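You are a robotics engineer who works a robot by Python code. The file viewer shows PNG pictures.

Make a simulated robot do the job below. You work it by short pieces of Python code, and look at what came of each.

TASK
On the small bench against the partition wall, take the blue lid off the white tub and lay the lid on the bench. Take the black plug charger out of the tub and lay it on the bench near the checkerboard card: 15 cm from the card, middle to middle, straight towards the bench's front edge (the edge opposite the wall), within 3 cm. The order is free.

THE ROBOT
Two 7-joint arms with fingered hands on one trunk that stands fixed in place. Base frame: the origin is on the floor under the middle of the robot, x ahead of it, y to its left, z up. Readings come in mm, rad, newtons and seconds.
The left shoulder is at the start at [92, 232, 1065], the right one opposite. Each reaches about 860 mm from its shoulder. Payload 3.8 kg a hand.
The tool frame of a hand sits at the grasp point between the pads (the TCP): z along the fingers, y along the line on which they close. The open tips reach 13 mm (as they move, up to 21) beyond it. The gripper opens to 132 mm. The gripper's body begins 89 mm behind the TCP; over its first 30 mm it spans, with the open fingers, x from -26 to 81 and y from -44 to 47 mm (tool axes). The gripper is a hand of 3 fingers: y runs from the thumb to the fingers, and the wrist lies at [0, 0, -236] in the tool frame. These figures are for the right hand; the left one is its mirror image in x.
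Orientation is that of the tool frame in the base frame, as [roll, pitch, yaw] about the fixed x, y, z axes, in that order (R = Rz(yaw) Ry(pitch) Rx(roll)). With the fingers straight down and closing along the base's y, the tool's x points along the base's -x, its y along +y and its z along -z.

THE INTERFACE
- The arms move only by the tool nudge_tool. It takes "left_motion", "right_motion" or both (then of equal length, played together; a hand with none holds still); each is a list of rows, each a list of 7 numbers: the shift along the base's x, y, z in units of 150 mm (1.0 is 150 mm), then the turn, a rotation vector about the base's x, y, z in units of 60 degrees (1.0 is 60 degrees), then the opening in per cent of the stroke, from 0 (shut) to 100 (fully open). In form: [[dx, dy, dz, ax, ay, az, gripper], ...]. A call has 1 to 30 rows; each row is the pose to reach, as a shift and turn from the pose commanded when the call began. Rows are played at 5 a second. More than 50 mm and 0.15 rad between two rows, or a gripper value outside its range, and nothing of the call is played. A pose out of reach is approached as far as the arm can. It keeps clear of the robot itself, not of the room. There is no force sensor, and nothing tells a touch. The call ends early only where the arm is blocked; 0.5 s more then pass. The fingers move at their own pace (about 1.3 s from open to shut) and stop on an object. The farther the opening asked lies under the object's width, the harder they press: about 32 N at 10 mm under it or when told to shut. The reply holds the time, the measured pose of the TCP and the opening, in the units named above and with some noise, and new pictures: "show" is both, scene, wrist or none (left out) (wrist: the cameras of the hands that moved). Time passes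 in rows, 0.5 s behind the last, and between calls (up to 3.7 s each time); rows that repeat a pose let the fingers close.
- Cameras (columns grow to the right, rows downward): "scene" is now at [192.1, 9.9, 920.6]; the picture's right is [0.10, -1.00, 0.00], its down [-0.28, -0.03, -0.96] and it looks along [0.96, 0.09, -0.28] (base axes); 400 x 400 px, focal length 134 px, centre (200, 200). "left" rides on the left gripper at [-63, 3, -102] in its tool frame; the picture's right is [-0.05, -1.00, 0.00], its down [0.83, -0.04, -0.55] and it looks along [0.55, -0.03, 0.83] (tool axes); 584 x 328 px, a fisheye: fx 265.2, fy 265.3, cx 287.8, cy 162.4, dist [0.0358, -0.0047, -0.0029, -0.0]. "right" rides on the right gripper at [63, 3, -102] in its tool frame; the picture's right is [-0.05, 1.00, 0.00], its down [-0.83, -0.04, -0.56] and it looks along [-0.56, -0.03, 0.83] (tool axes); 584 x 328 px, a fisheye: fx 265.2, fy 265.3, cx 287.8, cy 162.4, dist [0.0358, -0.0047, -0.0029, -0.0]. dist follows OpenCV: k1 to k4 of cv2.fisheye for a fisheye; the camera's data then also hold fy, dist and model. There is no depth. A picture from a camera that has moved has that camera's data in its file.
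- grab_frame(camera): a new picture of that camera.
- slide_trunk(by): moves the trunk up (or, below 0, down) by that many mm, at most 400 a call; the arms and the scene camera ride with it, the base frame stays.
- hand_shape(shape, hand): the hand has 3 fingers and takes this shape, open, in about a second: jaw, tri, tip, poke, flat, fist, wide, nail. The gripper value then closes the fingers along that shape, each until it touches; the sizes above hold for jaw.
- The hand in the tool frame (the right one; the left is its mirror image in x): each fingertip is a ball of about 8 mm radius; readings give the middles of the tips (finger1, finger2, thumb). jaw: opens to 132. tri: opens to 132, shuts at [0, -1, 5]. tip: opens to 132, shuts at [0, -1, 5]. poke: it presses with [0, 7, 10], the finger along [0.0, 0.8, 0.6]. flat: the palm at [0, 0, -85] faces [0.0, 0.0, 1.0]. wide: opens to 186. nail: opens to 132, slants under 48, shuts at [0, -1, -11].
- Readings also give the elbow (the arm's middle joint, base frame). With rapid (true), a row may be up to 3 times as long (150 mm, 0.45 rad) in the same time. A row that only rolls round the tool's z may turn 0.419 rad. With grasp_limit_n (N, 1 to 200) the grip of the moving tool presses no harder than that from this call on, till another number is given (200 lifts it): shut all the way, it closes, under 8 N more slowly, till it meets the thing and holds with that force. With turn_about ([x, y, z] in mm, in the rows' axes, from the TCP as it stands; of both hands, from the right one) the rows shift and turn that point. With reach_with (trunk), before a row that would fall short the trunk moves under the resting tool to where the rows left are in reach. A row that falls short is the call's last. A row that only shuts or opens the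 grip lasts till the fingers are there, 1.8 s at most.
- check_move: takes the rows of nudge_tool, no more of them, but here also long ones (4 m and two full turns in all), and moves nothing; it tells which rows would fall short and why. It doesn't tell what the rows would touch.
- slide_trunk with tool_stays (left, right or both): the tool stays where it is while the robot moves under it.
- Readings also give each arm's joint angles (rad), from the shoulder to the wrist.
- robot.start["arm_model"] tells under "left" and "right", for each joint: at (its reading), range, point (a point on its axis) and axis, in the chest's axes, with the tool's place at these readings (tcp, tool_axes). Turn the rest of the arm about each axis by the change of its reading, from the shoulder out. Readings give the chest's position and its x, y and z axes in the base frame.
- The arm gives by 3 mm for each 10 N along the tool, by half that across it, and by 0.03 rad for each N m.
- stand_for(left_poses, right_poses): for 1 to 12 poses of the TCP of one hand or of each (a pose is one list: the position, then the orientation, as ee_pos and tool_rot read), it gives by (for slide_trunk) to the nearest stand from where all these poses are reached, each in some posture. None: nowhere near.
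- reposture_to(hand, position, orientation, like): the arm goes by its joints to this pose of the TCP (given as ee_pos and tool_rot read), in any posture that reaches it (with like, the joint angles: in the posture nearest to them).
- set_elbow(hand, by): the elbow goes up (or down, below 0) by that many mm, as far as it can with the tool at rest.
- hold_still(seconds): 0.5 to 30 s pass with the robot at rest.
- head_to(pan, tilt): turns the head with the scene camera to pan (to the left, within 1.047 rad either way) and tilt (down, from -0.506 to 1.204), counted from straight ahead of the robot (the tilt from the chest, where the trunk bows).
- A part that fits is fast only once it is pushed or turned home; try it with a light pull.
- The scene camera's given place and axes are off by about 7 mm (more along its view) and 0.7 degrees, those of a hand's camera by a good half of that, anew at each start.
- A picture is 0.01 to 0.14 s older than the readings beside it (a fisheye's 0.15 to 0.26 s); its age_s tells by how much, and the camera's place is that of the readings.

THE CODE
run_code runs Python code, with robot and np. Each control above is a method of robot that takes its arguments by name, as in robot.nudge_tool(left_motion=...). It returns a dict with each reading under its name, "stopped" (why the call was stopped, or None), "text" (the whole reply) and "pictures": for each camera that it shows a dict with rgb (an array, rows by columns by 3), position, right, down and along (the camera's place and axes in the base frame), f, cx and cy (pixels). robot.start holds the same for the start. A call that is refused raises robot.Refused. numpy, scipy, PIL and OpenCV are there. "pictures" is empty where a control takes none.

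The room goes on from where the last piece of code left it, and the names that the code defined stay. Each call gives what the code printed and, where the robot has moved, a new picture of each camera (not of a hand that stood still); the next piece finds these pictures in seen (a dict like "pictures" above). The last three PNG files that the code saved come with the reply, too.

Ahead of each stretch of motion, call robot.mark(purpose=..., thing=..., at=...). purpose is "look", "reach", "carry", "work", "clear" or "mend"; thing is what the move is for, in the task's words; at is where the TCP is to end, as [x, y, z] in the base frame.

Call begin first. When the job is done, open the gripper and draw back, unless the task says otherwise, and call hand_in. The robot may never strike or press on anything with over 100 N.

Request:
begin()

```text
The code runs in /workdir/runs/start0.
time: 0.0
left_ee_pos: [581.5, 107.1, 1043.9]
left_tool_rot: [-3.141, -0.001, -3.139]
left_grip_width: 132.2
left_shape: jaw
left_fingertips: [[-11.3, 74.0, 4.4], [11.9, 73.4, 4.5], [0.4, -74.7, 3.8]]
left_joint angles: [2.527, 0.871, -1.595, 1.168, -1.1, 1.738, -0.733]
left_elbow: [369.0, 305.8, 1217.0]
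right_ee_pos: [406.8, -303.9, 1093.7]
right_tool_rot: [3.141, -0.001, 3.139]
right_grip_width: 131.9
right_shape: jaw
right_fingertips: [[12.4, 73.3, 5.0], [-11.4, 74.6, 4.9], [0.0, -75.7, 4.2]]
right_joint angles: [0.34, 2.36, 0.607, 1.723, -0.775, 1.728, 2.199]
right_elbow: [155.0, -456.6, 1262.9]
trunk travel left (down, up): [-350.0, 132.0]
chest position: [47.0, -0.8, 1049.2]
chest axes: [[0.874, 0.0, -0.4859], [0.0, 1.0, 0.0], [0.4859, 0.0, 0.874]]
head pan, tilt: [0.098, 0.283]
at 0 s; pictures: scene, right, left
```

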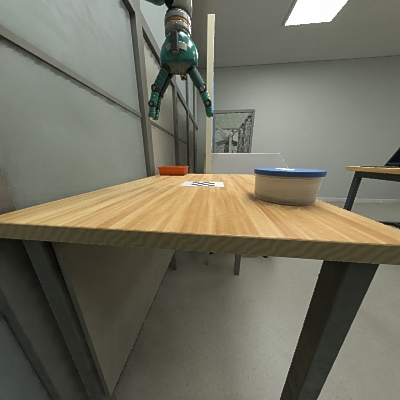

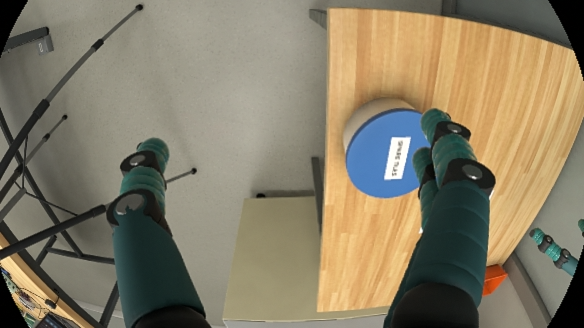

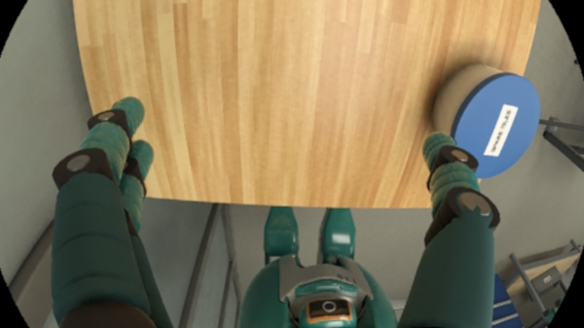

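```python
import numpy as np, cv2
from PIL import Image
S=robot.start
print({k:(v if k not in('pictures','arm_model','text') else None) for k,v in S.items()})
for n,p in S['pictures'].items():
    print(n,{k:v for k,v in p.items() if k!='rgb'})
def save(p,name,scale=3,crop=None):
    im=p['rgb']
    if crop: im=im[crop[1]:crop[3],crop[0]:crop[2]]
    Image.fromarray(im).resize((im.shape[1]*scale,im.shape[0]*scale),Image.BICUBIC).save(name)
save(S['pictures']['scene'],'s.png',3)
save(S['pictures']['right'],'r.png',2)
save(S['pictures']['left'],'l.png',2)
print(S['arm_model'])
```

```text
{'stopped': None, 'text': None, 'time': 0.0, 'left_ee_pos': [581.5, 107.1, 1043.9], 'left_tool_rot': [-3.141, -0.001, -3.139], 'left_grip_width': 132.2, 'left_shape': 'jaw', 'left_fingertips': [[-11.3, 74.0, 4.4], [11.9, 73.4, 4.5], [0.4, -74.7, 3.8]], 'left_joint angles': [2.527, 0.871, -1.595, 1.168, -1.1, 1.738, -0.733], 'left_elbow': [369.0, 305.8, 1217.0], 'right_ee_pos': [406.8, -303.9, 1093.7], 'right_tool_rot': [3.141, -0.001, 3.139], 'right_grip_width': 131.9, 'right_shape': 'jaw', 'right_fingertips': [[12.4, 73.3, 5.0], [-11.4, 74.6, 4.9], [0.0, -75.7, 4.2]], 'right_joint angles': [0.34, 2.36, 0.607, 1.723, -0.775, 1.728, 2.199], 'right_elbow': [155.0, -456.6, 1262.9], 'trunk travel left (down, up)': [-350.0, 132.0], 'chest position': [47.0, -0.8, 1049.2], 'chest axes': [[0.874, 0.0, -0.4859], [0.0, 1.0, 0.0], [0.4859, 0.0, 0.874]], 'head pan, tilt': [0.098, 0.283], 'pictures': None, 'arm_model': None}
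scene {'position': array([192.1,   9.9, 920.6]), 'right': array([ 0.0975, -0.9952,  0.    ]), 'down': array([-0.278 , -0.0272, -0.9602]), 'along': array([ 0.9556,  0.0936, -0.2793]), 'f': 134.0, 'cx': 200.0, 'cy': 200.0, 'age_s': 0.032}
right {'position': array([ 342.7, -300.7, 1195.3]), 'right': array([ 5.180e-02,  9.987e-01, -3.000e-04]), 'down': array([ 0.831 , -0.0429,  0.5547]), 'along': array([ 0.5539, -0.029 , -0.8321]), 'f': 265.2, 'cx': 287.8, 'cy': 162.4, 'fy': 265.3, 'dist': array([ 0.0358, -0.0047, -0.0029, -0.    ]), 'model': 'fisheye', 'age_s': 0.183}
left {'position': array([ 644.4,  111.3, 1146. ]), 'right': array([ 0.0527, -0.9986,  0.0015]), 'down': array([-0.8303, -0.043 ,  0.5556]), 'along': array([-0.5547, -0.0305, -0.8315]), 'f': 265.2, 'cx': 287.8, 'cy': 162.4, 'fy': 265.3, 'dist': array([ 0.0358, -0.0047, -0.0029, -0.    ]), 'model': 'fisheye', 'age_s': 0.19}
{'left': {'at': [2.52654, 0.87092, -1.59593, 1.16745, -1.09973, 1.73765, -0.73269], 'range': [[-1.15192, 2.96706], [-0.40143, 2.56563], [-2.56563, 2.56563], [0.03491, 2.51327], [-2.86234, 2.86234], [-2.00713, 2.00713], [-3.00197, 3.00197]], 'point': [[20.0, 173.9, 0.0], [31.8, 232.0, 35.4], [78.7, 262.2, 114.3], [198.1, 305.4, 303.3], [254.7, 255.0, 368.1], [355.1, 106.8, 462.5], [381.9, 106.8, 414.4]], 'axis': [[0.0, -0.9553, -0.2955], [-0.8167, -0.1705, 0.5512], [-0.4855, -0.3131, -0.8162], [0.8087, 0.1939, -0.5554], [-0.4961, 0.7322, -0.4666], [0.6488, 0.6697, 0.3612], [-0.4866, 0.0002, 0.8736]], 'slides': [False, False, False, False, False, False, False], 'tcp': [470.1, 106.8, 256.0], 'tool_axes': [[-0.8736, -0.0012, -0.4866], [-0.001, 1.0, -0.0008], [0.4866, -0.0002, -0.8736]]}, 'right': {'at': [0.33999, 2.36038, 0.60807, 1.72229, -0.77458, 1.7277, 2.19964], 'range': [[-1.15192, 2.96706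], [-0.40143, 2.56563], [-2.56563, 2.56563], [0.03491, 2.51327], [-2.86234, 2.86234], [-2.00713, 2.00713], [-3.00197, 3.00197]], 'point': [[20.0, -173.9, 0.0], [26.8, -242.6, 1.1], [11.6, -311.4, 67.3], [-5.8, -458.0, 240.6], [51.6, -421.5, 313.5], [177.5, -304.1, 419.8], [204.3, -304.1, 371.8]], 'axis': [[0.0, -0.9553, 0.2955], [-0.9428, -0.0985, -0.3185], [-0.1568, -0.7121, 0.6843], [-0.7801, 0.5142, 0.3564], [0.6224, 0.5799, 0.5257], [-0.513, 0.8095, -0.2856], [0.4866, 0.0001, -0.8736]], 'slides': [False, False, False, False, False, False, False], 'tcp': [292.5, -304.1, 213.4], 'tool_axes': [[-0.8736, 0.0013, -0.4866], [0.0011, 1.0, 0.0007], [0.4866, 0.0001, -0.8736]]}}
at 0 s; pictures: s.png, r.png, l.png
```

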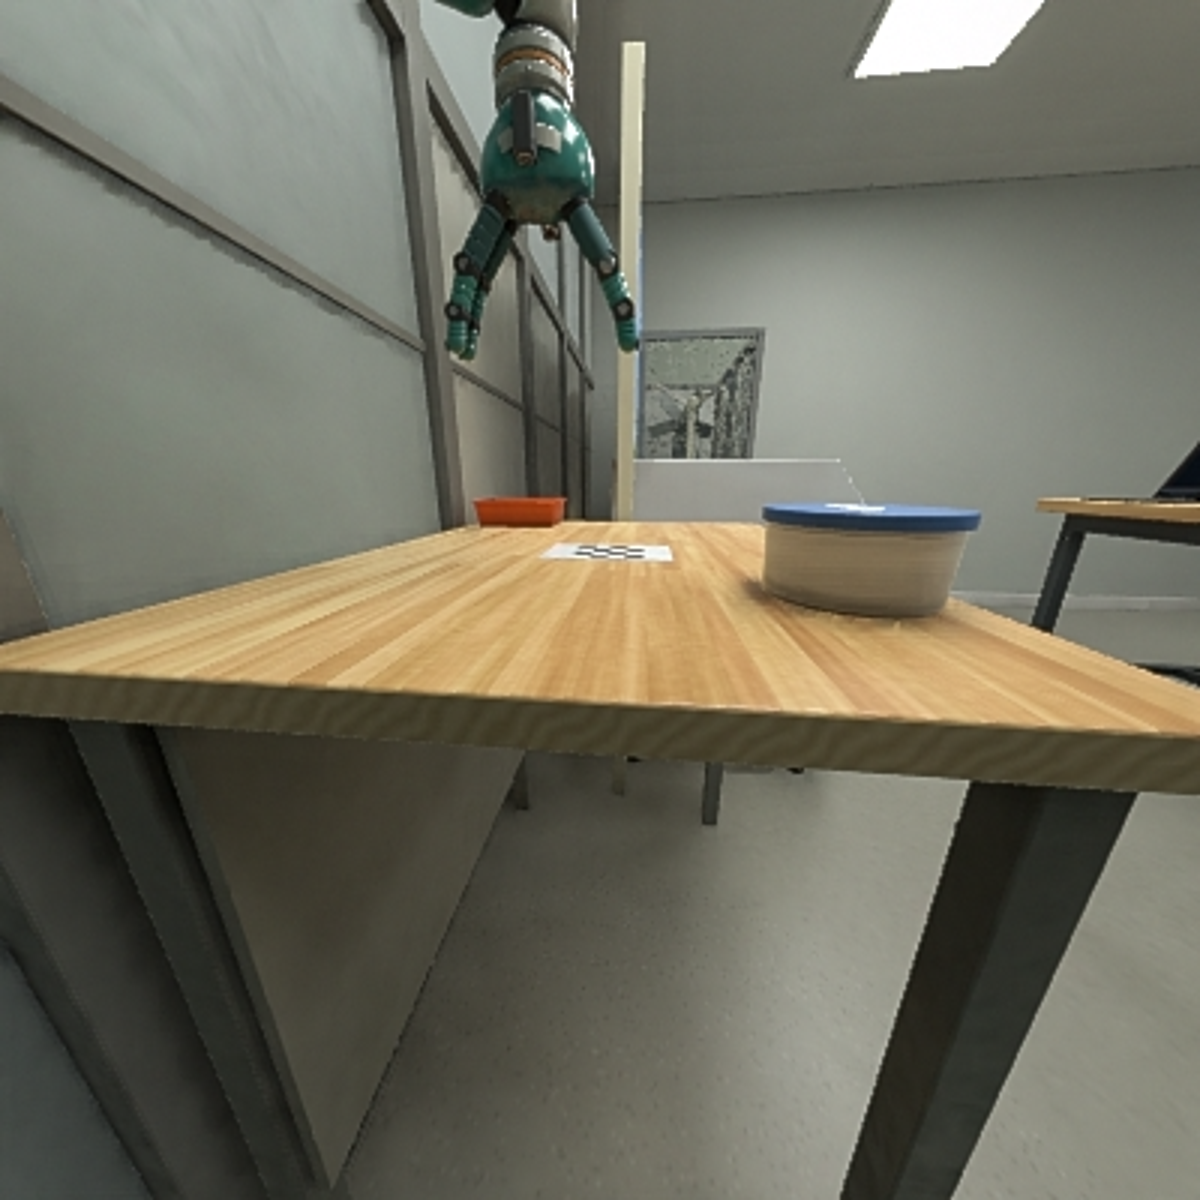

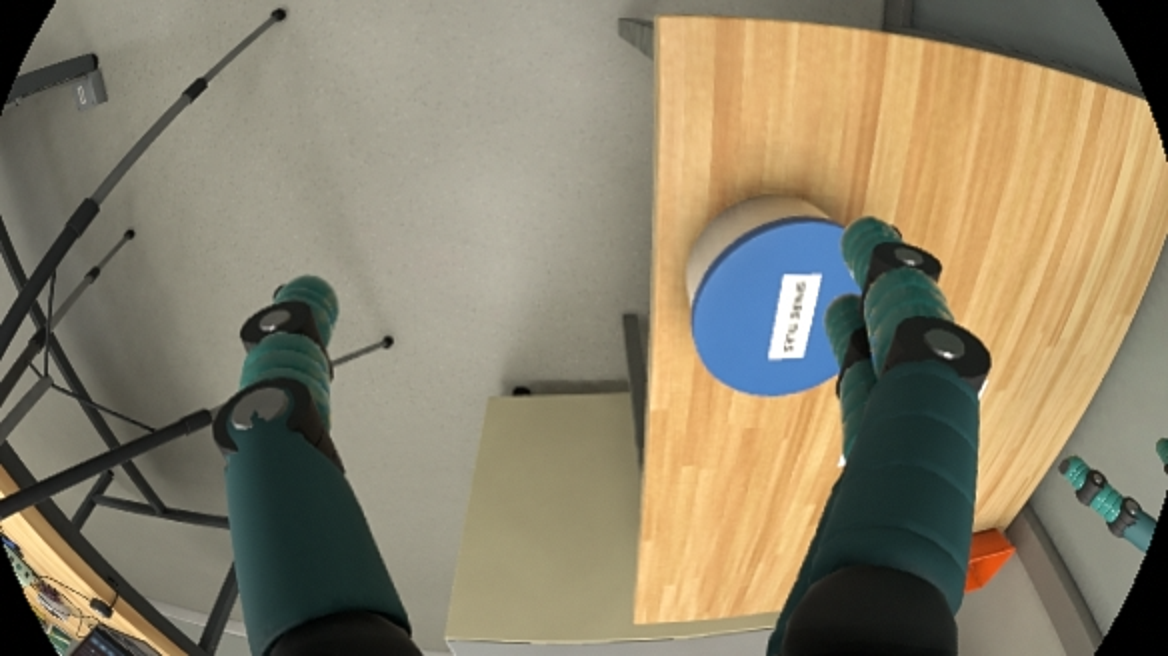

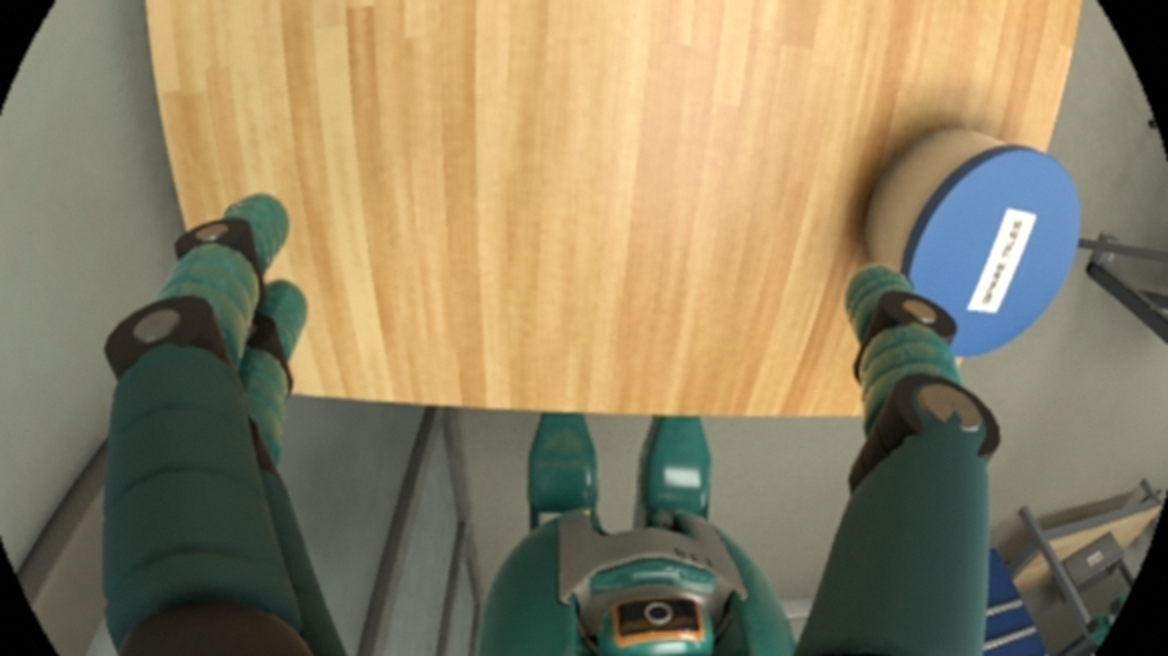

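```python
def ray(p,u,v):
    if p.get('model')=='fisheye':
        x=(u-p['cx'])/p['f']; y=(v-p['cy'])/p['fy']
        td=np.hypot(x,y); th=td; k=p['dist']
        for _ in range(20):
            th=td/(1+k[0]*th**2+k[1]*th**4+k[2]*th**6+k[3]*th**8)
        s=np.sin(th)/max(td,1e-9)
        d=np.array([x*s,y*s,np.cos(th)])
    else:
        d=np.array([(u-p['cx'])/p['f'],(v-p['cy'])/p['f'],1.])
    w=d[0]*np.array(p['right'])+d[1]*np.array(p['down'])+d[2]*np.array(p['along'])
    return np.array(p['position'],float),w/np.linalg.norm(w)
def proj(p,X):
    X=np.atleast_2d(np.array(X,float))-p['position']
    x,y,z=X@p['right'],X@p['down'],X@p['along']
    if p.get('model')=='fisheye':
        r=np.hypot(x,y); th=np.arctan2(r,z); k=p['dist']
        td=th*(1+k[0]*th**2+k[1]*th**4+k[2]*th**6+k[3]*th**8)
        return np.c_[p['cx']+p['f']*td*x/np.maximum(r,1e-9),p['cy']+p['fy']*td*y/np.maximum(r,1e-9)]
    return np.c_[p['cx']+p['f']*x/z,p['cy']+p['f']*y/z]
def onz(p,u,v,z):
    o,d=ray(p,u,v); return o+d*(z-o[2])/d[2]
def tri(*rs):
    A=np.zeros((3,3));b=np.zeros(3)
    for o,d in rs:
        M=np.eye(3)-np.outer(d,d);A+=M;b+=M@o
    X=np.linalg.solve(A,b)
    return X,[round(float(np.linalg.norm(np.cross(X-o,d))),1) for o,d in rs]
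np.set_printoptions(precision=1,suppress=True)
P=S['pictures'];R0,L0,C0=P['right'],P['left'],P['scene']
h=lambda u,v,s=2:((u+.5)/s-.5,(v+.5)/s-.5)
for a,b in [((783,274),(997,313)),((821,274),(968,309)),((805,358),(1006,208)),((769,359),(1036,213))]:
    print(tri(ray(R0,*h(*a)),ray(L0,*h(*b))))
for z in (820,830,840,850,860):
    print(z,'R corners',onz(R0,*h(657,16),z),onz(R0,*h(635,624),z),onz(R0,*h(1140,97),z))
    print('  L near edge',onz(L0,*h(300,394),z),onz(L0,*h(850,414),z),'front',onz(L0,*h(1080,10),z),'back',onz(L0,*h(150,20),z))
    print('  S near',onz(C0,*h(10,671,3),z),onz(C0,*h(1190,737,3),z),'front',onz(C0,*h(1190,683,3),z),'card',onz(C0,*h(610,552,3),z))
save(C0,'s.png',8,(150,150,340,220))
save(R0,'r.png',6,(320,80,470,220))
save(L0,'l.png',6,(410,50,560,200))
```

```text
(array([ 505.8, -176. ,  904.5]), [2.8, 2.8])
(array([ 506.7, -147.9,  903.7]), [2.5, 2.5])
(array([ 577.5, -145.7,  903.4]), [2.9, 2.9])
(array([ 578. , -174.4,  902.8]), [3.8, 3.8])
820 R corners [ 348.4 -247.2  820. ] [1178.2 -248.6  820. ] [348.8 261.1 820. ]
  L near edge [340.5 341.8 820. ] [ 341.4 -159.2  820. ] front [ 730.8 -263.6  820. ] back [664.  405.4 820. ]
  S near [364.2 359.6 820. ] [ 359.4 -218.9  820. ] front [ 412.7 -280.2  820. ] card [806.9  56.2 820. ]
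830 R corners [ 348.3 -248.6  830. ] [1155.9 -250.   830. ] [348.6 246.1 830. ]
  L near edge [349.8 334.8 830. ] [ 350.7 -150.9  830. ] front [ 728.1 -252.1  830. ] back [663.4 396.4 830. ]
  S near [347.1 324.8 830. ] [ 342.7 -196.1  830. ] front [ 390.7 -251.3  830. ] card [745.8  51.6 830. ]
840 R corners [ 348.1 -250.1  840. ] [1133.7 -251.3  840. ] [348.4 231.2 840. ]
  L near edge [359.1 327.7 840. ] [ 360.  -142.6  840. ] front [ 725.5 -240.6  840. ] back [662.8 387.4 840. ]
  S near [330.  290.1 840. ] [ 326.1 -173.4  840. ] front [ 368.8 -222.5  840. ] card [684.7  47.  840. ]
850 R corners [ 347.9 -251.5  850. ] [1111.4 -252.7  850. ] [348.3 216.2 850. ]
  L near edge [368.4 320.6 850. ] [ 369.3 -134.3  850. ] front [ 722.8 -229.1  850. ] back [662.2 378.4 850. ]
  S near [312.9 255.3 850. ] [ 309.5 -150.6  850. ] front [ 346.9 -193.7  850. ] card [623.6  42.4 850. ]
860 R corners [ 347.8 -252.9  860. ] [1089.2 -254.1  860. ] [348.1 201.2 860. ]
  L near edge [377.8 313.5 860. ] [ 378.6 -126.   860. ] front [ 720.2 -217.6  860. ] back [661.6 369.4 860. ]
  S near [295.8 220.5 860. ] [ 292.8 -127.9  860. ] front [ 325.  -164.8  860. ] card [562.5  37.8 860. ]
at 0 s; pictures: s.png, r.png, l.png
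```

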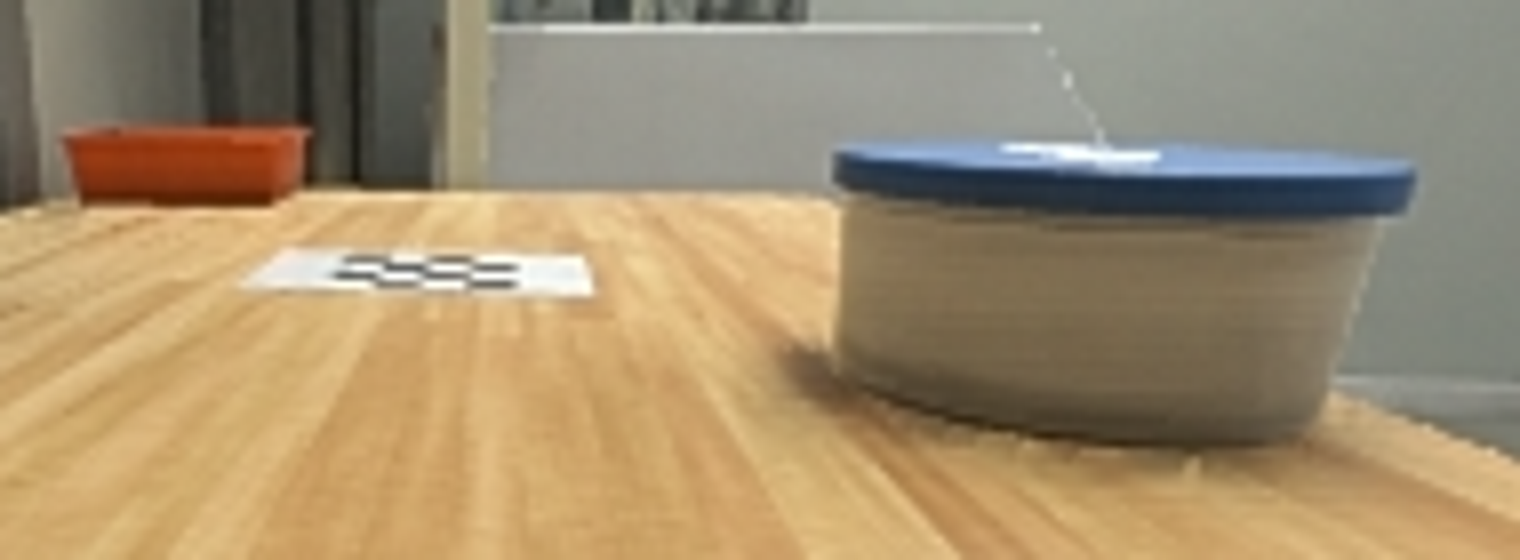

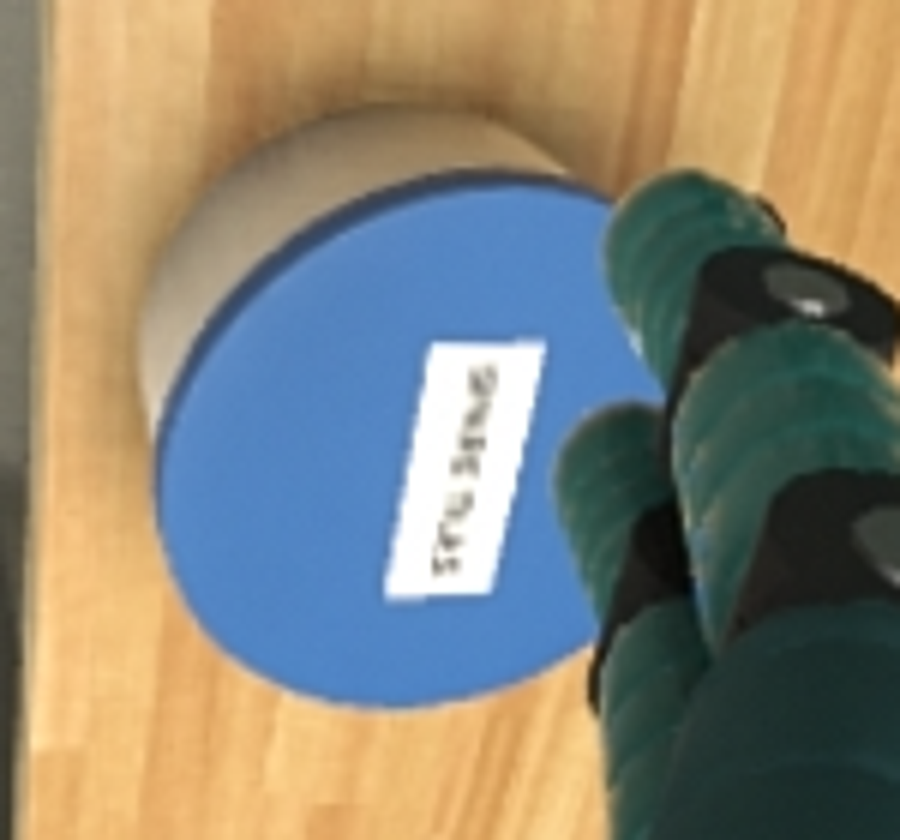

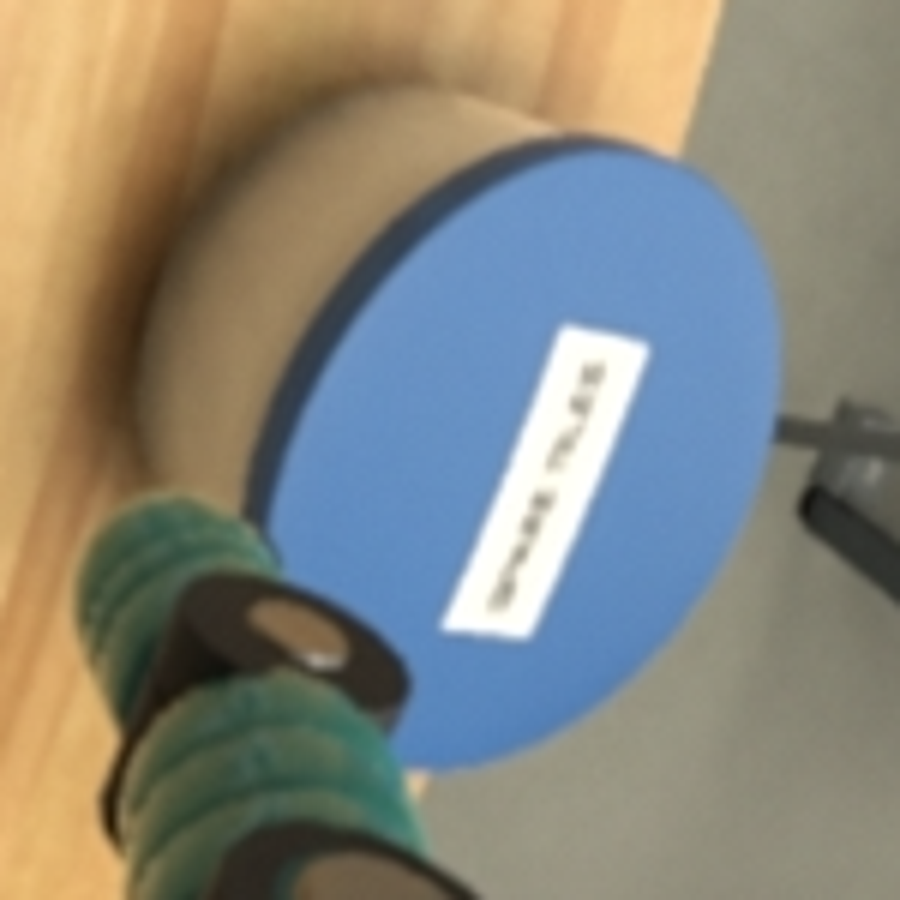

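```python
from scipy.optimize import least_squares
def circ(pts):
    pts=np.array(pts)[:,:2]
    r=least_squares(lambda c:np.hypot(*(pts-c[:2]).T)-c[2],[*pts.mean(0),70])
    return r.x,np.abs(r.fun).max()
cr=lambda u,v,x0,y0,s=6:((u+.5)/s-.5+x0,(v+.5)/s-.5+y0)
Rtop=[(600,203),(500,183),(400,198),(300,255),(220,340),(175,430),(163,500),(180,590),(240,665),(320,700),(400,708),(500,690),(580,652)]
Ltop=[(600,150),(520,170),(420,245),(330,360),(285,460),(270,520),(450,768),(550,738),(650,660),(730,545),(775,420),(778,320),(750,230),(690,168)]
for z in (898,903,908):
    print(z,circ([onz(R0,*cr(u,v,320,80),z) for u,v in Rtop]),circ([onz(L0,*cr(u,v,410,50),z) for u,v in Ltop]))
Rb=[(470,112),(400,102),(320,118),(240,165),(175,235),(143,310)]
Lb=[(420,85),(340,103),(260,160),(190,245),(145,340),(138,420)]
for z in (825,830,835):
    print(z,circ([onz(R0,*cr(u,v,320,80),z) for u,v in Rb]),circ([onz(L0,*cr(u,v,410,50),z) for u,v in Lb]))
def overlay(p,curves,name,scale,crop):
    im=p['rgb'][crop[1]:crop[3],crop[0]:crop[2]]
    im=np.array(Image.fromarray(im).resize((im.shape[1]*scale,im.shape[0]*scale),Image.BICUBIC))
    for c in curves:
        for u,v in proj(p,c):
            cv2.circle(im,(int((u-crop[0]+.5)*scale),int((v-crop[1]+.5)*scale)),1,(255,0,0),-1)
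    Image.fromarray(im).save(name)
def ring(x,y,z,r,n=90):
    t=np.linspace(0,2*np.pi,n);return np.c_[x+r*np.cos(t),y+r*np.sin(t),np.full(n,z)]
cs=[ring(541,-161,903,78),ring(541,-161,892,78),ring(541,-161,830,70)]
overlay(C0,cs,'s.png',10,(230,150,340,220));overlay(R0,cs,'r.png',6,(320,80,470,220));overlay(L0,cs,'l.png',6,(410,50,560,200))
```

```text
898 (array([ 541.6, -158. ,   73. ]), np.float64(1.2436027716283604)) (array([ 542. , -169.1,   75.8]), np.float64(0.663525897106652))
903 (array([ 538.2, -160.4,   71.8]), np.float64(1.222687824304117)) (array([ 544.1, -163.4,   74.3]), np.float64(0.6501483588288721))
908 (array([ 534.9, -162.8,   70.5]), np.float64(1.2017728768651494)) (array([ 546.2, -157.8,   72.7]), np.float64(0.6367708204435729))
825 (array([ 545.4, -155.3,   68.2]), np.float64(0.37783474627333646)) (array([ 536.8, -176.2,   74.7]), np.float64(0.9970562283513829))
830 (array([ 542.7, -157.3,   67.2]), np.float64(0.37273300701383505)) (array([ 538.5, -171.7,   73.5]), np.float64(0.9815257574314415))
835 (array([ 539.9, -159.2,   66.3]), np.float64(0.36763127022477704)) (array([ 540.2, -167.3,   72.4]), np.float64(0.9659952851786073))
at 0 s; pictures: s.png, r.png, l.png
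```

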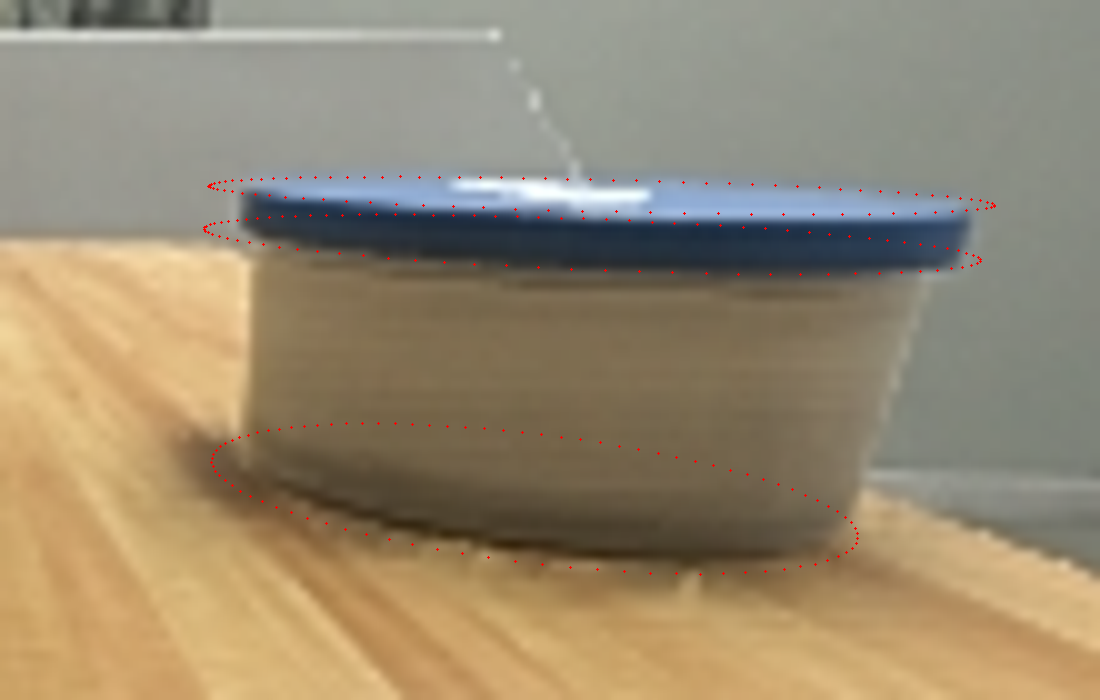

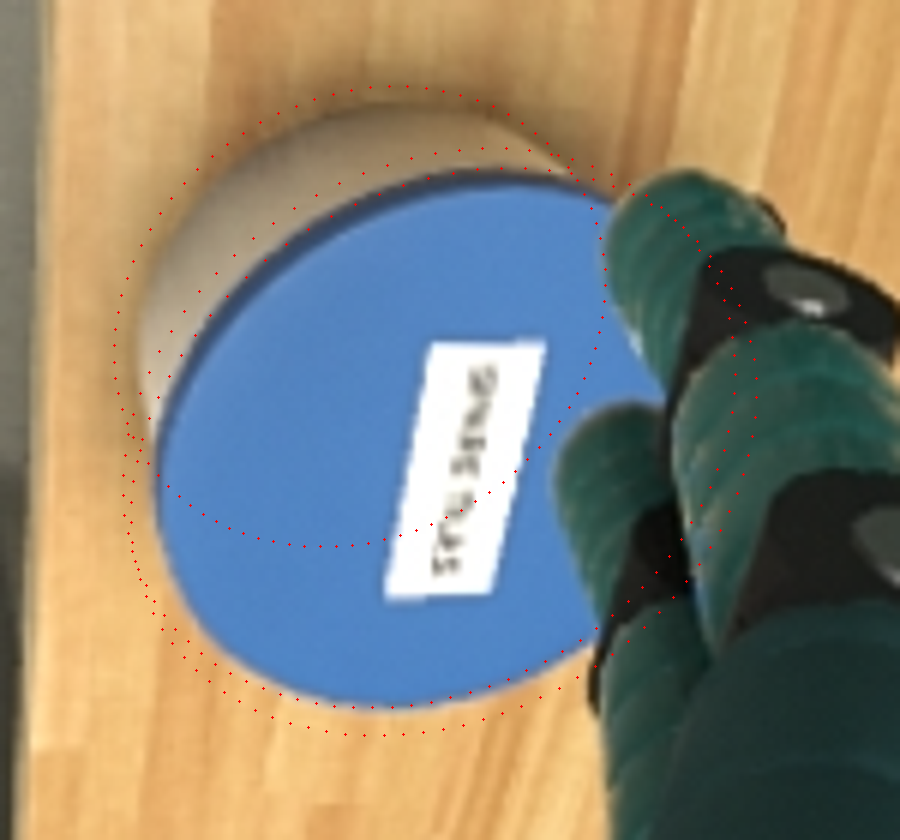

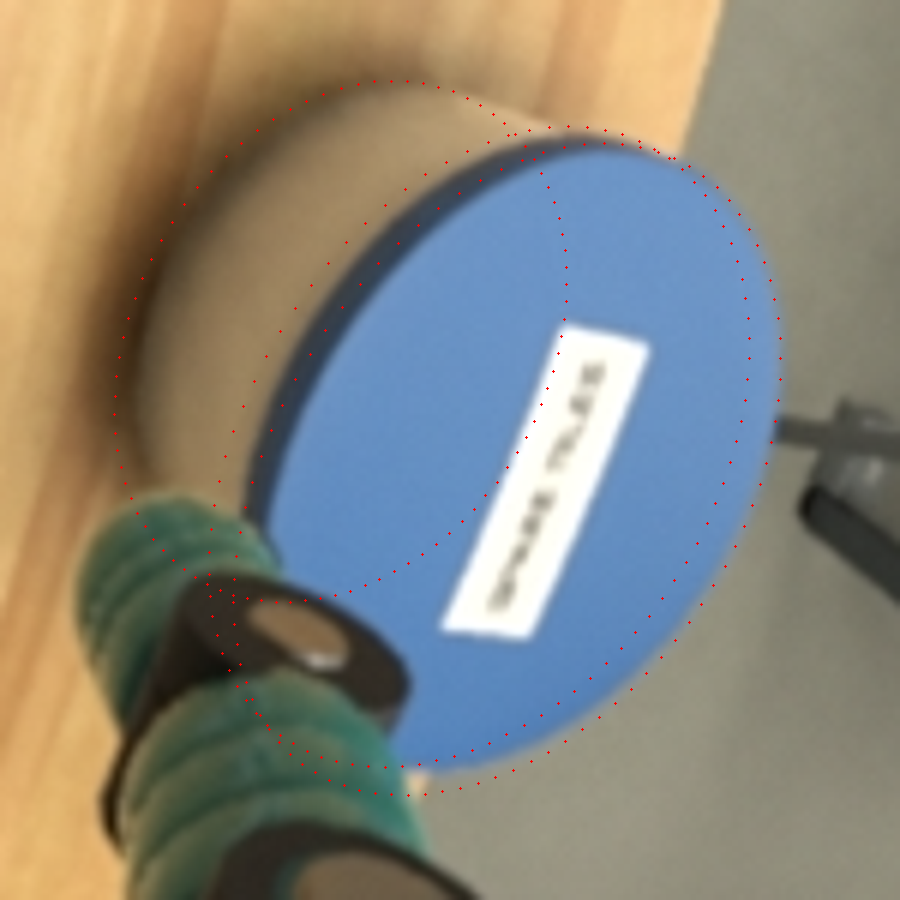

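```python
from scipy.spatial.transform import Rotation as Rot, Slerp
from scipy.interpolate import CubicSpline, PchipInterpolator
DOWN=Rot.from_euler('xyz',[np.pi,0,np.pi])
cmd={s:dict(p=np.array(S[s+'_ee_pos']),R=Rot.from_euler('xyz',S[s+'_tool_rot']),g=100.) for s in('left','right')}
def plan(side,wps,R=None,g=None,step=32,n=None,rstep=0.11,fr=(0,1),fg=(0,1)):
    c=cmd[side]; pts=np.array([c['p']]+[np.array(w,float) for w in wps])
    d=np.r_[0,np.cumsum(np.maximum(np.linalg.norm(np.diff(pts,axis=0),axis=1),1e-6))]
    f=PchipInterpolator(d/d[-1],pts) if len(pts)>2 else (lambda s:pts[0]+np.outer(s,pts[1]-pts[0]))
    rv=(R*c['R'].inv()).as_rotvec() if R is not None else np.zeros(3)
    g=c['g'] if g is None else g
    if n is None: n=int(max(2,np.ceil(1.35*max(d[-1]/step,np.linalg.norm(rv)/rstep/(fr[1]-fr[0])))))
    t=np.arange(1,n+1)/n; s=0.35*t+0.65*(3*t*t-2*t**3)
    X=f(s); rows=[]
    for si,x in zip(s,X):
        a=np.clip((si-fr[0])/(fr[1]-fr[0]),0,1); b=np.clip((si-fg[0])/(fg[1]-fg[0]),0,1)
        rows.append([*map(float,(x-c['p'])/150),*map(float,rv*a/(np.pi/3)),float(c['g']+(g-c['g'])*b)])
    return rows
def commit(side,rows):
    r=np.array(rows[-1]);c=cmd[side]
    c['p']=c['p']+r[:3]*150;c['R']=Rot.from_rotvec(r[3:6]*np.pi/3)*c['R'];c['g']=r[6]
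def rep(r):
    print('stopped',r['stopped'],'t',r.get('time'))
    for s in('left','right'):
        print(s,r.get(s+'_ee_pos'),r.get(s+'_tool_rot'),'w',r.get(s+'_grip_width'),r.get(s+'_fingertips'),'elbow',r.get(s+'_elbow'),'cmd',cmd[s]['p'])
def go(left=None,right=None,**kw):
    a={}
    if left: a['left_motion']=left
    if right: a['right_motion']=right
    r=robot.nudge_tool(**a,**kw)
    if left: commit('left',left)
    if right: commit('right',right)
    rep(r)
    if r['stopped']: print(r['text'])
    return r
rows=plan('left',[[560,-40,1015],[541,-162,955]],R=DOWN)
print(len(rows))
rows2=rows+[[*map(float,(np.array(x)-cmd['left']['p'])/150),*rows[-1][3:]] for x in([541,-162,897],[541,-162,950],[520,90,900],[520,90,835])]
print(robot.check_move(left_motion=rows2)['text'])
print(robot.check_move(right_motion=[[*map(float,(np.array(x)-cmd['right']['p'])/150),0,0,0,100] for x in([541,-162,1000],[541,-162,845],[541,-162,970],[745,-98,900],[745,-98,840])])['text'])
```

```text
13
every row is in reach
left fingertips at the last pose, as now bent (base frame): [[533.0, 164.0, 831.0], [509.0, 164.0, 831.0], [520.0, 15.0, 832.0]]
right hand would fall short: row 1, 2, 3, 4, 5 (row 1: joint 2 at its end (1 is at the shoulder); short by 63.0 mm and 0.0 rad; no clear posture reaches the last pose from here; it does with the tool turned by [0.367, -0.367, 0.0] rad about the base axes; with reach_with the robot looks for a place from which the rows are in reach)
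right fingertips at the last pose, as now bent (base frame): [[732.0, -24.0, 835.0], [756.0, -24.0, 835.0], [744.0, -173.0, 836.0]]
at 0 s; pictures: scene
```

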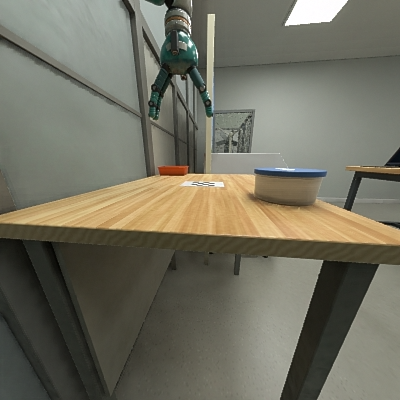

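```python
def pose(p,R): return [*map(float,p),*map(float,R.as_euler('xyz'))]
def lean(deg,yaw=0,az=0):
    # yaw about z, then fingers lean towards azimuth az by deg
    a=np.radians(az); return Rot.from_rotvec(np.radians(deg)*np.array([np.sin(a),-np.cos(a),0]))*Rot.from_euler('z',yaw,degrees=True)*DOWN
for name,kw in [('R tub',dict(right_poses=[pose([541,-162,845],DOWN)])),('R tgt',dict(right_poses=[pose([745,-98,842],DOWN)])),('L tgt',dict(left_poses=[pose([745,-98,842],DOWN)])),
   ('R tgt15',dict(right_poses=[pose([745,-98,842],lean(15))])),('R tgt25',dict(right_poses=[pose([745,-98,842],lean(25))])),('R tub up',dict(right_poses=[pose([541,-162,970],DOWN)]))]:
    print(name,robot.stand_for(**kw)['text'])
def chk(side,poses):
    c=cmd[side]
    rows=[[*map(float,(np.array(p)-c['p'])/150),*map(float,(R*c['R'].inv()).as_rotvec()/(np.pi/3)),100] for p,R in poses]
    return robot.check_move(**{side+'_motion':rows})['text'].split('\n')[0]
for p in([450,-260,1050],[480,-230,1020],[541,-162,970],[541,-162,900],[541,-162,845]):
    print(p,chk('right',[(p,DOWN)]))
AM=S['arm_model']
for s in AM:
    pts=np.array(AM[s]['point']);print(s,np.linalg.norm(np.diff(pts,axis=0),axis=1))
```

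```text
R tub by: 0.0
R tgt by: None
L tgt by: None
R tgt15 by: None
R tgt25 by: -100.0
R tub up by: 0.0
[450, -260, 1050] every row is in reach
[480, -230, 1020] every row is in reach
[541, -162, 970] right hand would fall short: row 1 (row 1: joint 2 at its end (1 is at the shoulder); short by 62.0 mm and 0.0 rad; another posture of the arm reaches the last pose; with reach_with the robot looks for a place from which the rows are in reach)
[541, -162, 900] right hand would fall short: row 1 (row 1: joint 2 at its end (1 is at the shoulder); short by 62.0 mm and 0.0 rad; another posture of the arm reaches the last pose; with reach_with the robot looks for a place from which the rows are in reach)
[541, -162, 845] right hand would fall short: row 1 (row 1: joint 2 at its end (1 is at the shoulder); short by 69.0 mm and 0.0 rad; another posture of the arm reaches the last pose; with reach_with the robot looks for a place from which the rows are in reach)
left [ 69.1  96.6 227.7  99.7 202.4  55.1]
right [ 69.   96.7 227.7  99.7 202.3  55. ]
at 0 s; pictures: scene
```

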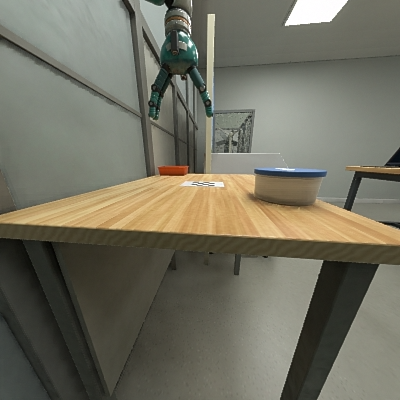

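```python
save(R0,'r.png',8,(400,170,520,260))
print(onz(R0,*h(841,463),830),onz(R0,*h(985,385),830))
for uv in [(243,290),(592,295),(583,254),(285,248)]:
    print(onz(C0,*cr(*uv,150,150,8),830))
CH=np.array(S['chest position']);CA=np.array(S['chest axes']).T
def fk(side,q,CH=CH,CA=CA):
    m=AM[side];R=np.eye(3);t=np.zeros(3);pts=[]
    for i in range(7):
        p=np.array(m['point'][i]);a=np.array(m['axis'][i]);a=a/np.linalg.norm(a)
        pts.append(R@p+t)
        Ri=Rot.from_rotvec(a*(q[i]-m['at'][i])).as_matrix()
        t=R@(p-Ri@p)+t;R=R@Ri
    T=R@np.array(m['tcp'])+t;RT=R@np.array(m['tool_axes']).T
    return CH+CA@T,Rot.from_matrix(CA@RT),CH+np.array(pts)@CA.T
for s in AM:
    p,R,pts=fk(s,AM[s]['at']);print(s,p,np.round(R.as_euler('xyz'),2).tolist());print(pts)
def ik(side,p,R,q0,margin=0.05,**kw):
    rg=np.array(AM[side]['range'])
    def f(q):
        a,b,_=fk(side,q,**kw);return np.r_[a-p,200*(b*R.inv()).as_rotvec(),0.5*(q-q0)]
    r=least_squares(f,np.clip(q0,rg[:,0]+margin+1e-3,rg[:,1]-margin-1e-3),bounds=(rg[:,0]+margin,rg[:,1]-margin))
    return r.x,np.linalg.norm(r.fun[:6])
qL=np.array(AM['left']['at']);qR=np.array(AM['right']['at'])
mir=qL*np.array([1,1,-1,1,-1,1,-1])
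for q0 in (qR,mir,qL):
  for p,R in [([541,-162,970],DOWN),([541,-162,845],DOWN),([745,-98,842],lean(15)),([745,-98,842],lean(25)),([745,-98,842],lean(35))]:
    q,e=ik('right',np.array(p),R,q0);print(p,np.round(q,2).tolist(),round(e,1),fk('right',q)[2][3])
  print()
```

```text
[788.4 -23.6 830. ] [690.  140.9 830. ]
[687.1 135.1 830. ]
[690.  -29.2 830. ]
[821.9 -33.3 830. ]
[829.6 144.2 830. ]
left [ 582.3  106.  1044.5] [-3.14, 0.0, -3.14]
[[  64.5  173.1 1039.5]
 [  92.   231.2 1064.7]
 [ 171.3  261.4 1110.9]
 [ 367.5  304.6 1218. ]
 [ 448.5  254.2 1247.2]
 [ 582.1  106.  1280.9]
 [ 582.1  106.  1225.8]]
right [ 406.3 -304.9 1093.6] [3.14, 0.0, 3.14]
[[  64.5 -174.7 1039.5]
 [  71.  -243.4 1037.1]
 [  89.8 -312.2 1102.4]
 [ 158.8 -458.8 1262.3]
 [ 244.4 -422.3 1298.1]
 [ 406.1 -304.9 1329.9]
 [ 406.2 -304.9 1274.9]]
[541, -162, 970] [-0.74, 2.52, 1.57, 1.63, -1.19, 1.47, 2.47] 41.1 [ 292.4 -423.9 1174.7]
[541, -162, 845] [-1.01, 2.52, 1.57, 1.74, -1.38, 1.24, 2.53] 43.5 [ 302.9 -435.7 1125.2]
[745, -98, 842] [-1.1, 2.52, 1.57, 1.61, -1.68, 0.72, 2.48] 153.2 [ 303.4 -440.5 1107.2]
[745, -98, 842] [-1.1, 2.52, 1.54, 1.65, -1.85, 0.66, 2.6] 139.0 [ 303.4 -440.7 1106.6]
[745, -98, 842] [-1.1, 2.52, 1.51, 1.69, -2.06, 0.61, 2.75] 127.5 [ 303.3 -441.  1105.7]

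[541, -162, 970] [2.64, -0.35, 1.94, 1.59, 1.32, 1.74, 0.88] 0.0 [ 297.9    2.5 1148.9]
[541, -162, 845] [2.64, -0.35, 2.31, 1.69, 1.35, 1.36, 0.87] 0.0 [ 299.4    4.6 1138.4]
[745, -98, 842] [2.26, -0.07, 1.97, 0.66, 1.5, 1.29, 1.45] 0.0 [ 384.9  -92.8 1072.9]
[745, -98, 842] [2.31, -0.25, 1.99, 1.04, 1.63, 1.1, 1.24] 0.0 [ 352.3  -39.3 1070.6]
[745, -98, 842] [2.39, -0.35, 2.14, 1.27, 1.75, 0.86, 1.04] 0.0 [ 326.9  -10.  1078.3]

[541, -162, 970] [2.92, 0.94, -2.42, 1.58, -0.69, 1.2, 2.23] 0.0 [ 304.5 -323.2 1292.8]
[541, -162, 845] [2.75, 0.85, -2.52, 1.69, -0.74, 0.87, 2.28] 0.0 [ 343.8 -303.6 1255.8]
[745, -98, 842] [2.25, 0.53, -1.94, 0.66, -1.11, 1.16, 2.12] 0.0 [ 413.7 -220.7 1107.3]
[745, -98, 842] [2.25, 0.69, -1.84, 1.04, -1.46, 1.0, 2.43] 0.0 [ 409.6 -270.6 1120.4]
[745, -98, 842] [1.89, 0.76, -1.21, 1.27, -2.15, 1.23, 2.58] 0.0 [ 406.6 -317.6 1033.8]
at 0 s; pictures: r.png
```

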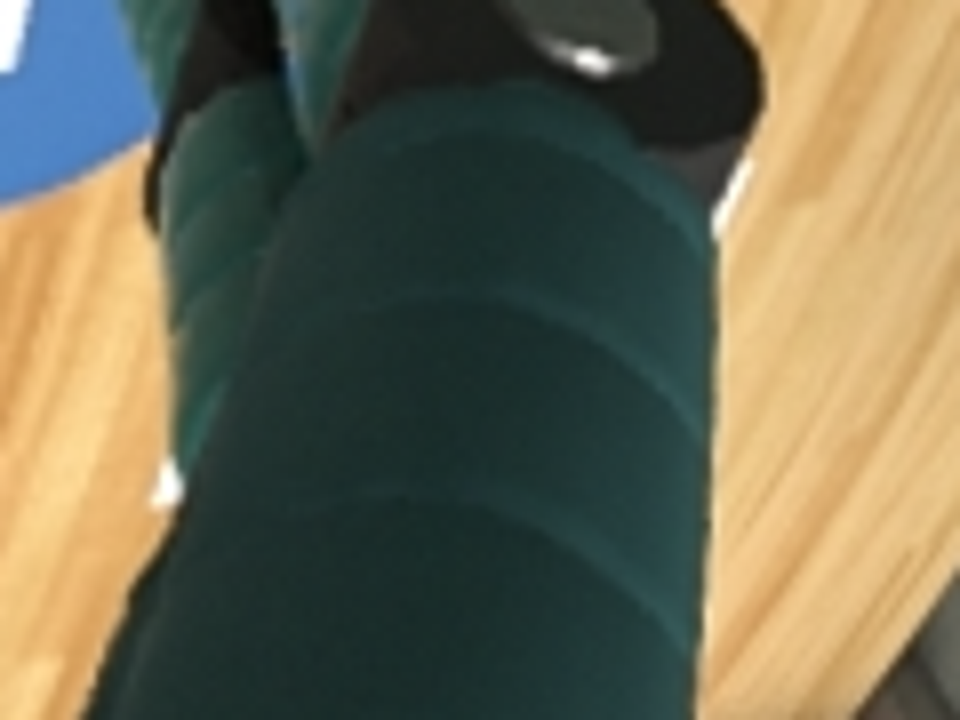

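```python
robot.mark(purpose='reach',thing='blue lid',at=[541,-162,898])
r=robot.hand_shape(shape='wide',hand='left');rep(r)
r=go(left=plan('left',[[558,-40,1012],[541,-162,945]],R=DOWN),show='both')
P1=r['pictures']
P1['right']=robot.grab_frame(camera='right')['pictures']['right']
save(P1['left'],'l.png',2);save(P1['right'],'r.png',2);save(P1['scene'],'s.png',6,(200,80,380,230))
```

```text
stopped None t 0.9
left [581.5, 107.0, 1044.0] [-3.141, -0.001, -3.139] w 184.2 [[-12.7, 100.2, -10.9], [12.7, 100.3, -10.7], [0.5, -101.3, -15.9]] elbow [369.0, 305.8, 1217.0] cmd [ 581.5  107.1 1043.9]
right [406.8, -303.9, 1093.6] [3.141, -0.001, 3.139] w 131.9 [[12.4, 73.3, 5.0], [-11.4, 74.6, 4.9], [0.0, -75.7, 4.2]] elbow [155.0, -456.6, 1262.9] cmd [ 406.8 -303.9 1093.7]
stopped None t 3.9
left [539.5, -161.9, 945.3] [-3.141, -0.001, -3.139] w 184.1 [[-12.7, 100.2, -10.9], [12.7, 100.3, -10.7], [0.5, -101.3, -15.9]] elbow [363.7, 76.7, 1148.7] cmd [ 541. -162.  945.]
right [406.8, -304.0, 1093.6] [3.141, -0.001, 3.139] w 131.9 [[12.4, 73.3, 5.0], [-11.4, 74.6, 4.9], [0.0, -75.7, 4.2]] elbow [155.0, -456.6, 1262.9] cmd [ 406.8 -303.9 1093.7]
at 4 s; pictures: scene, left, l.png, r.png, s.png
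```

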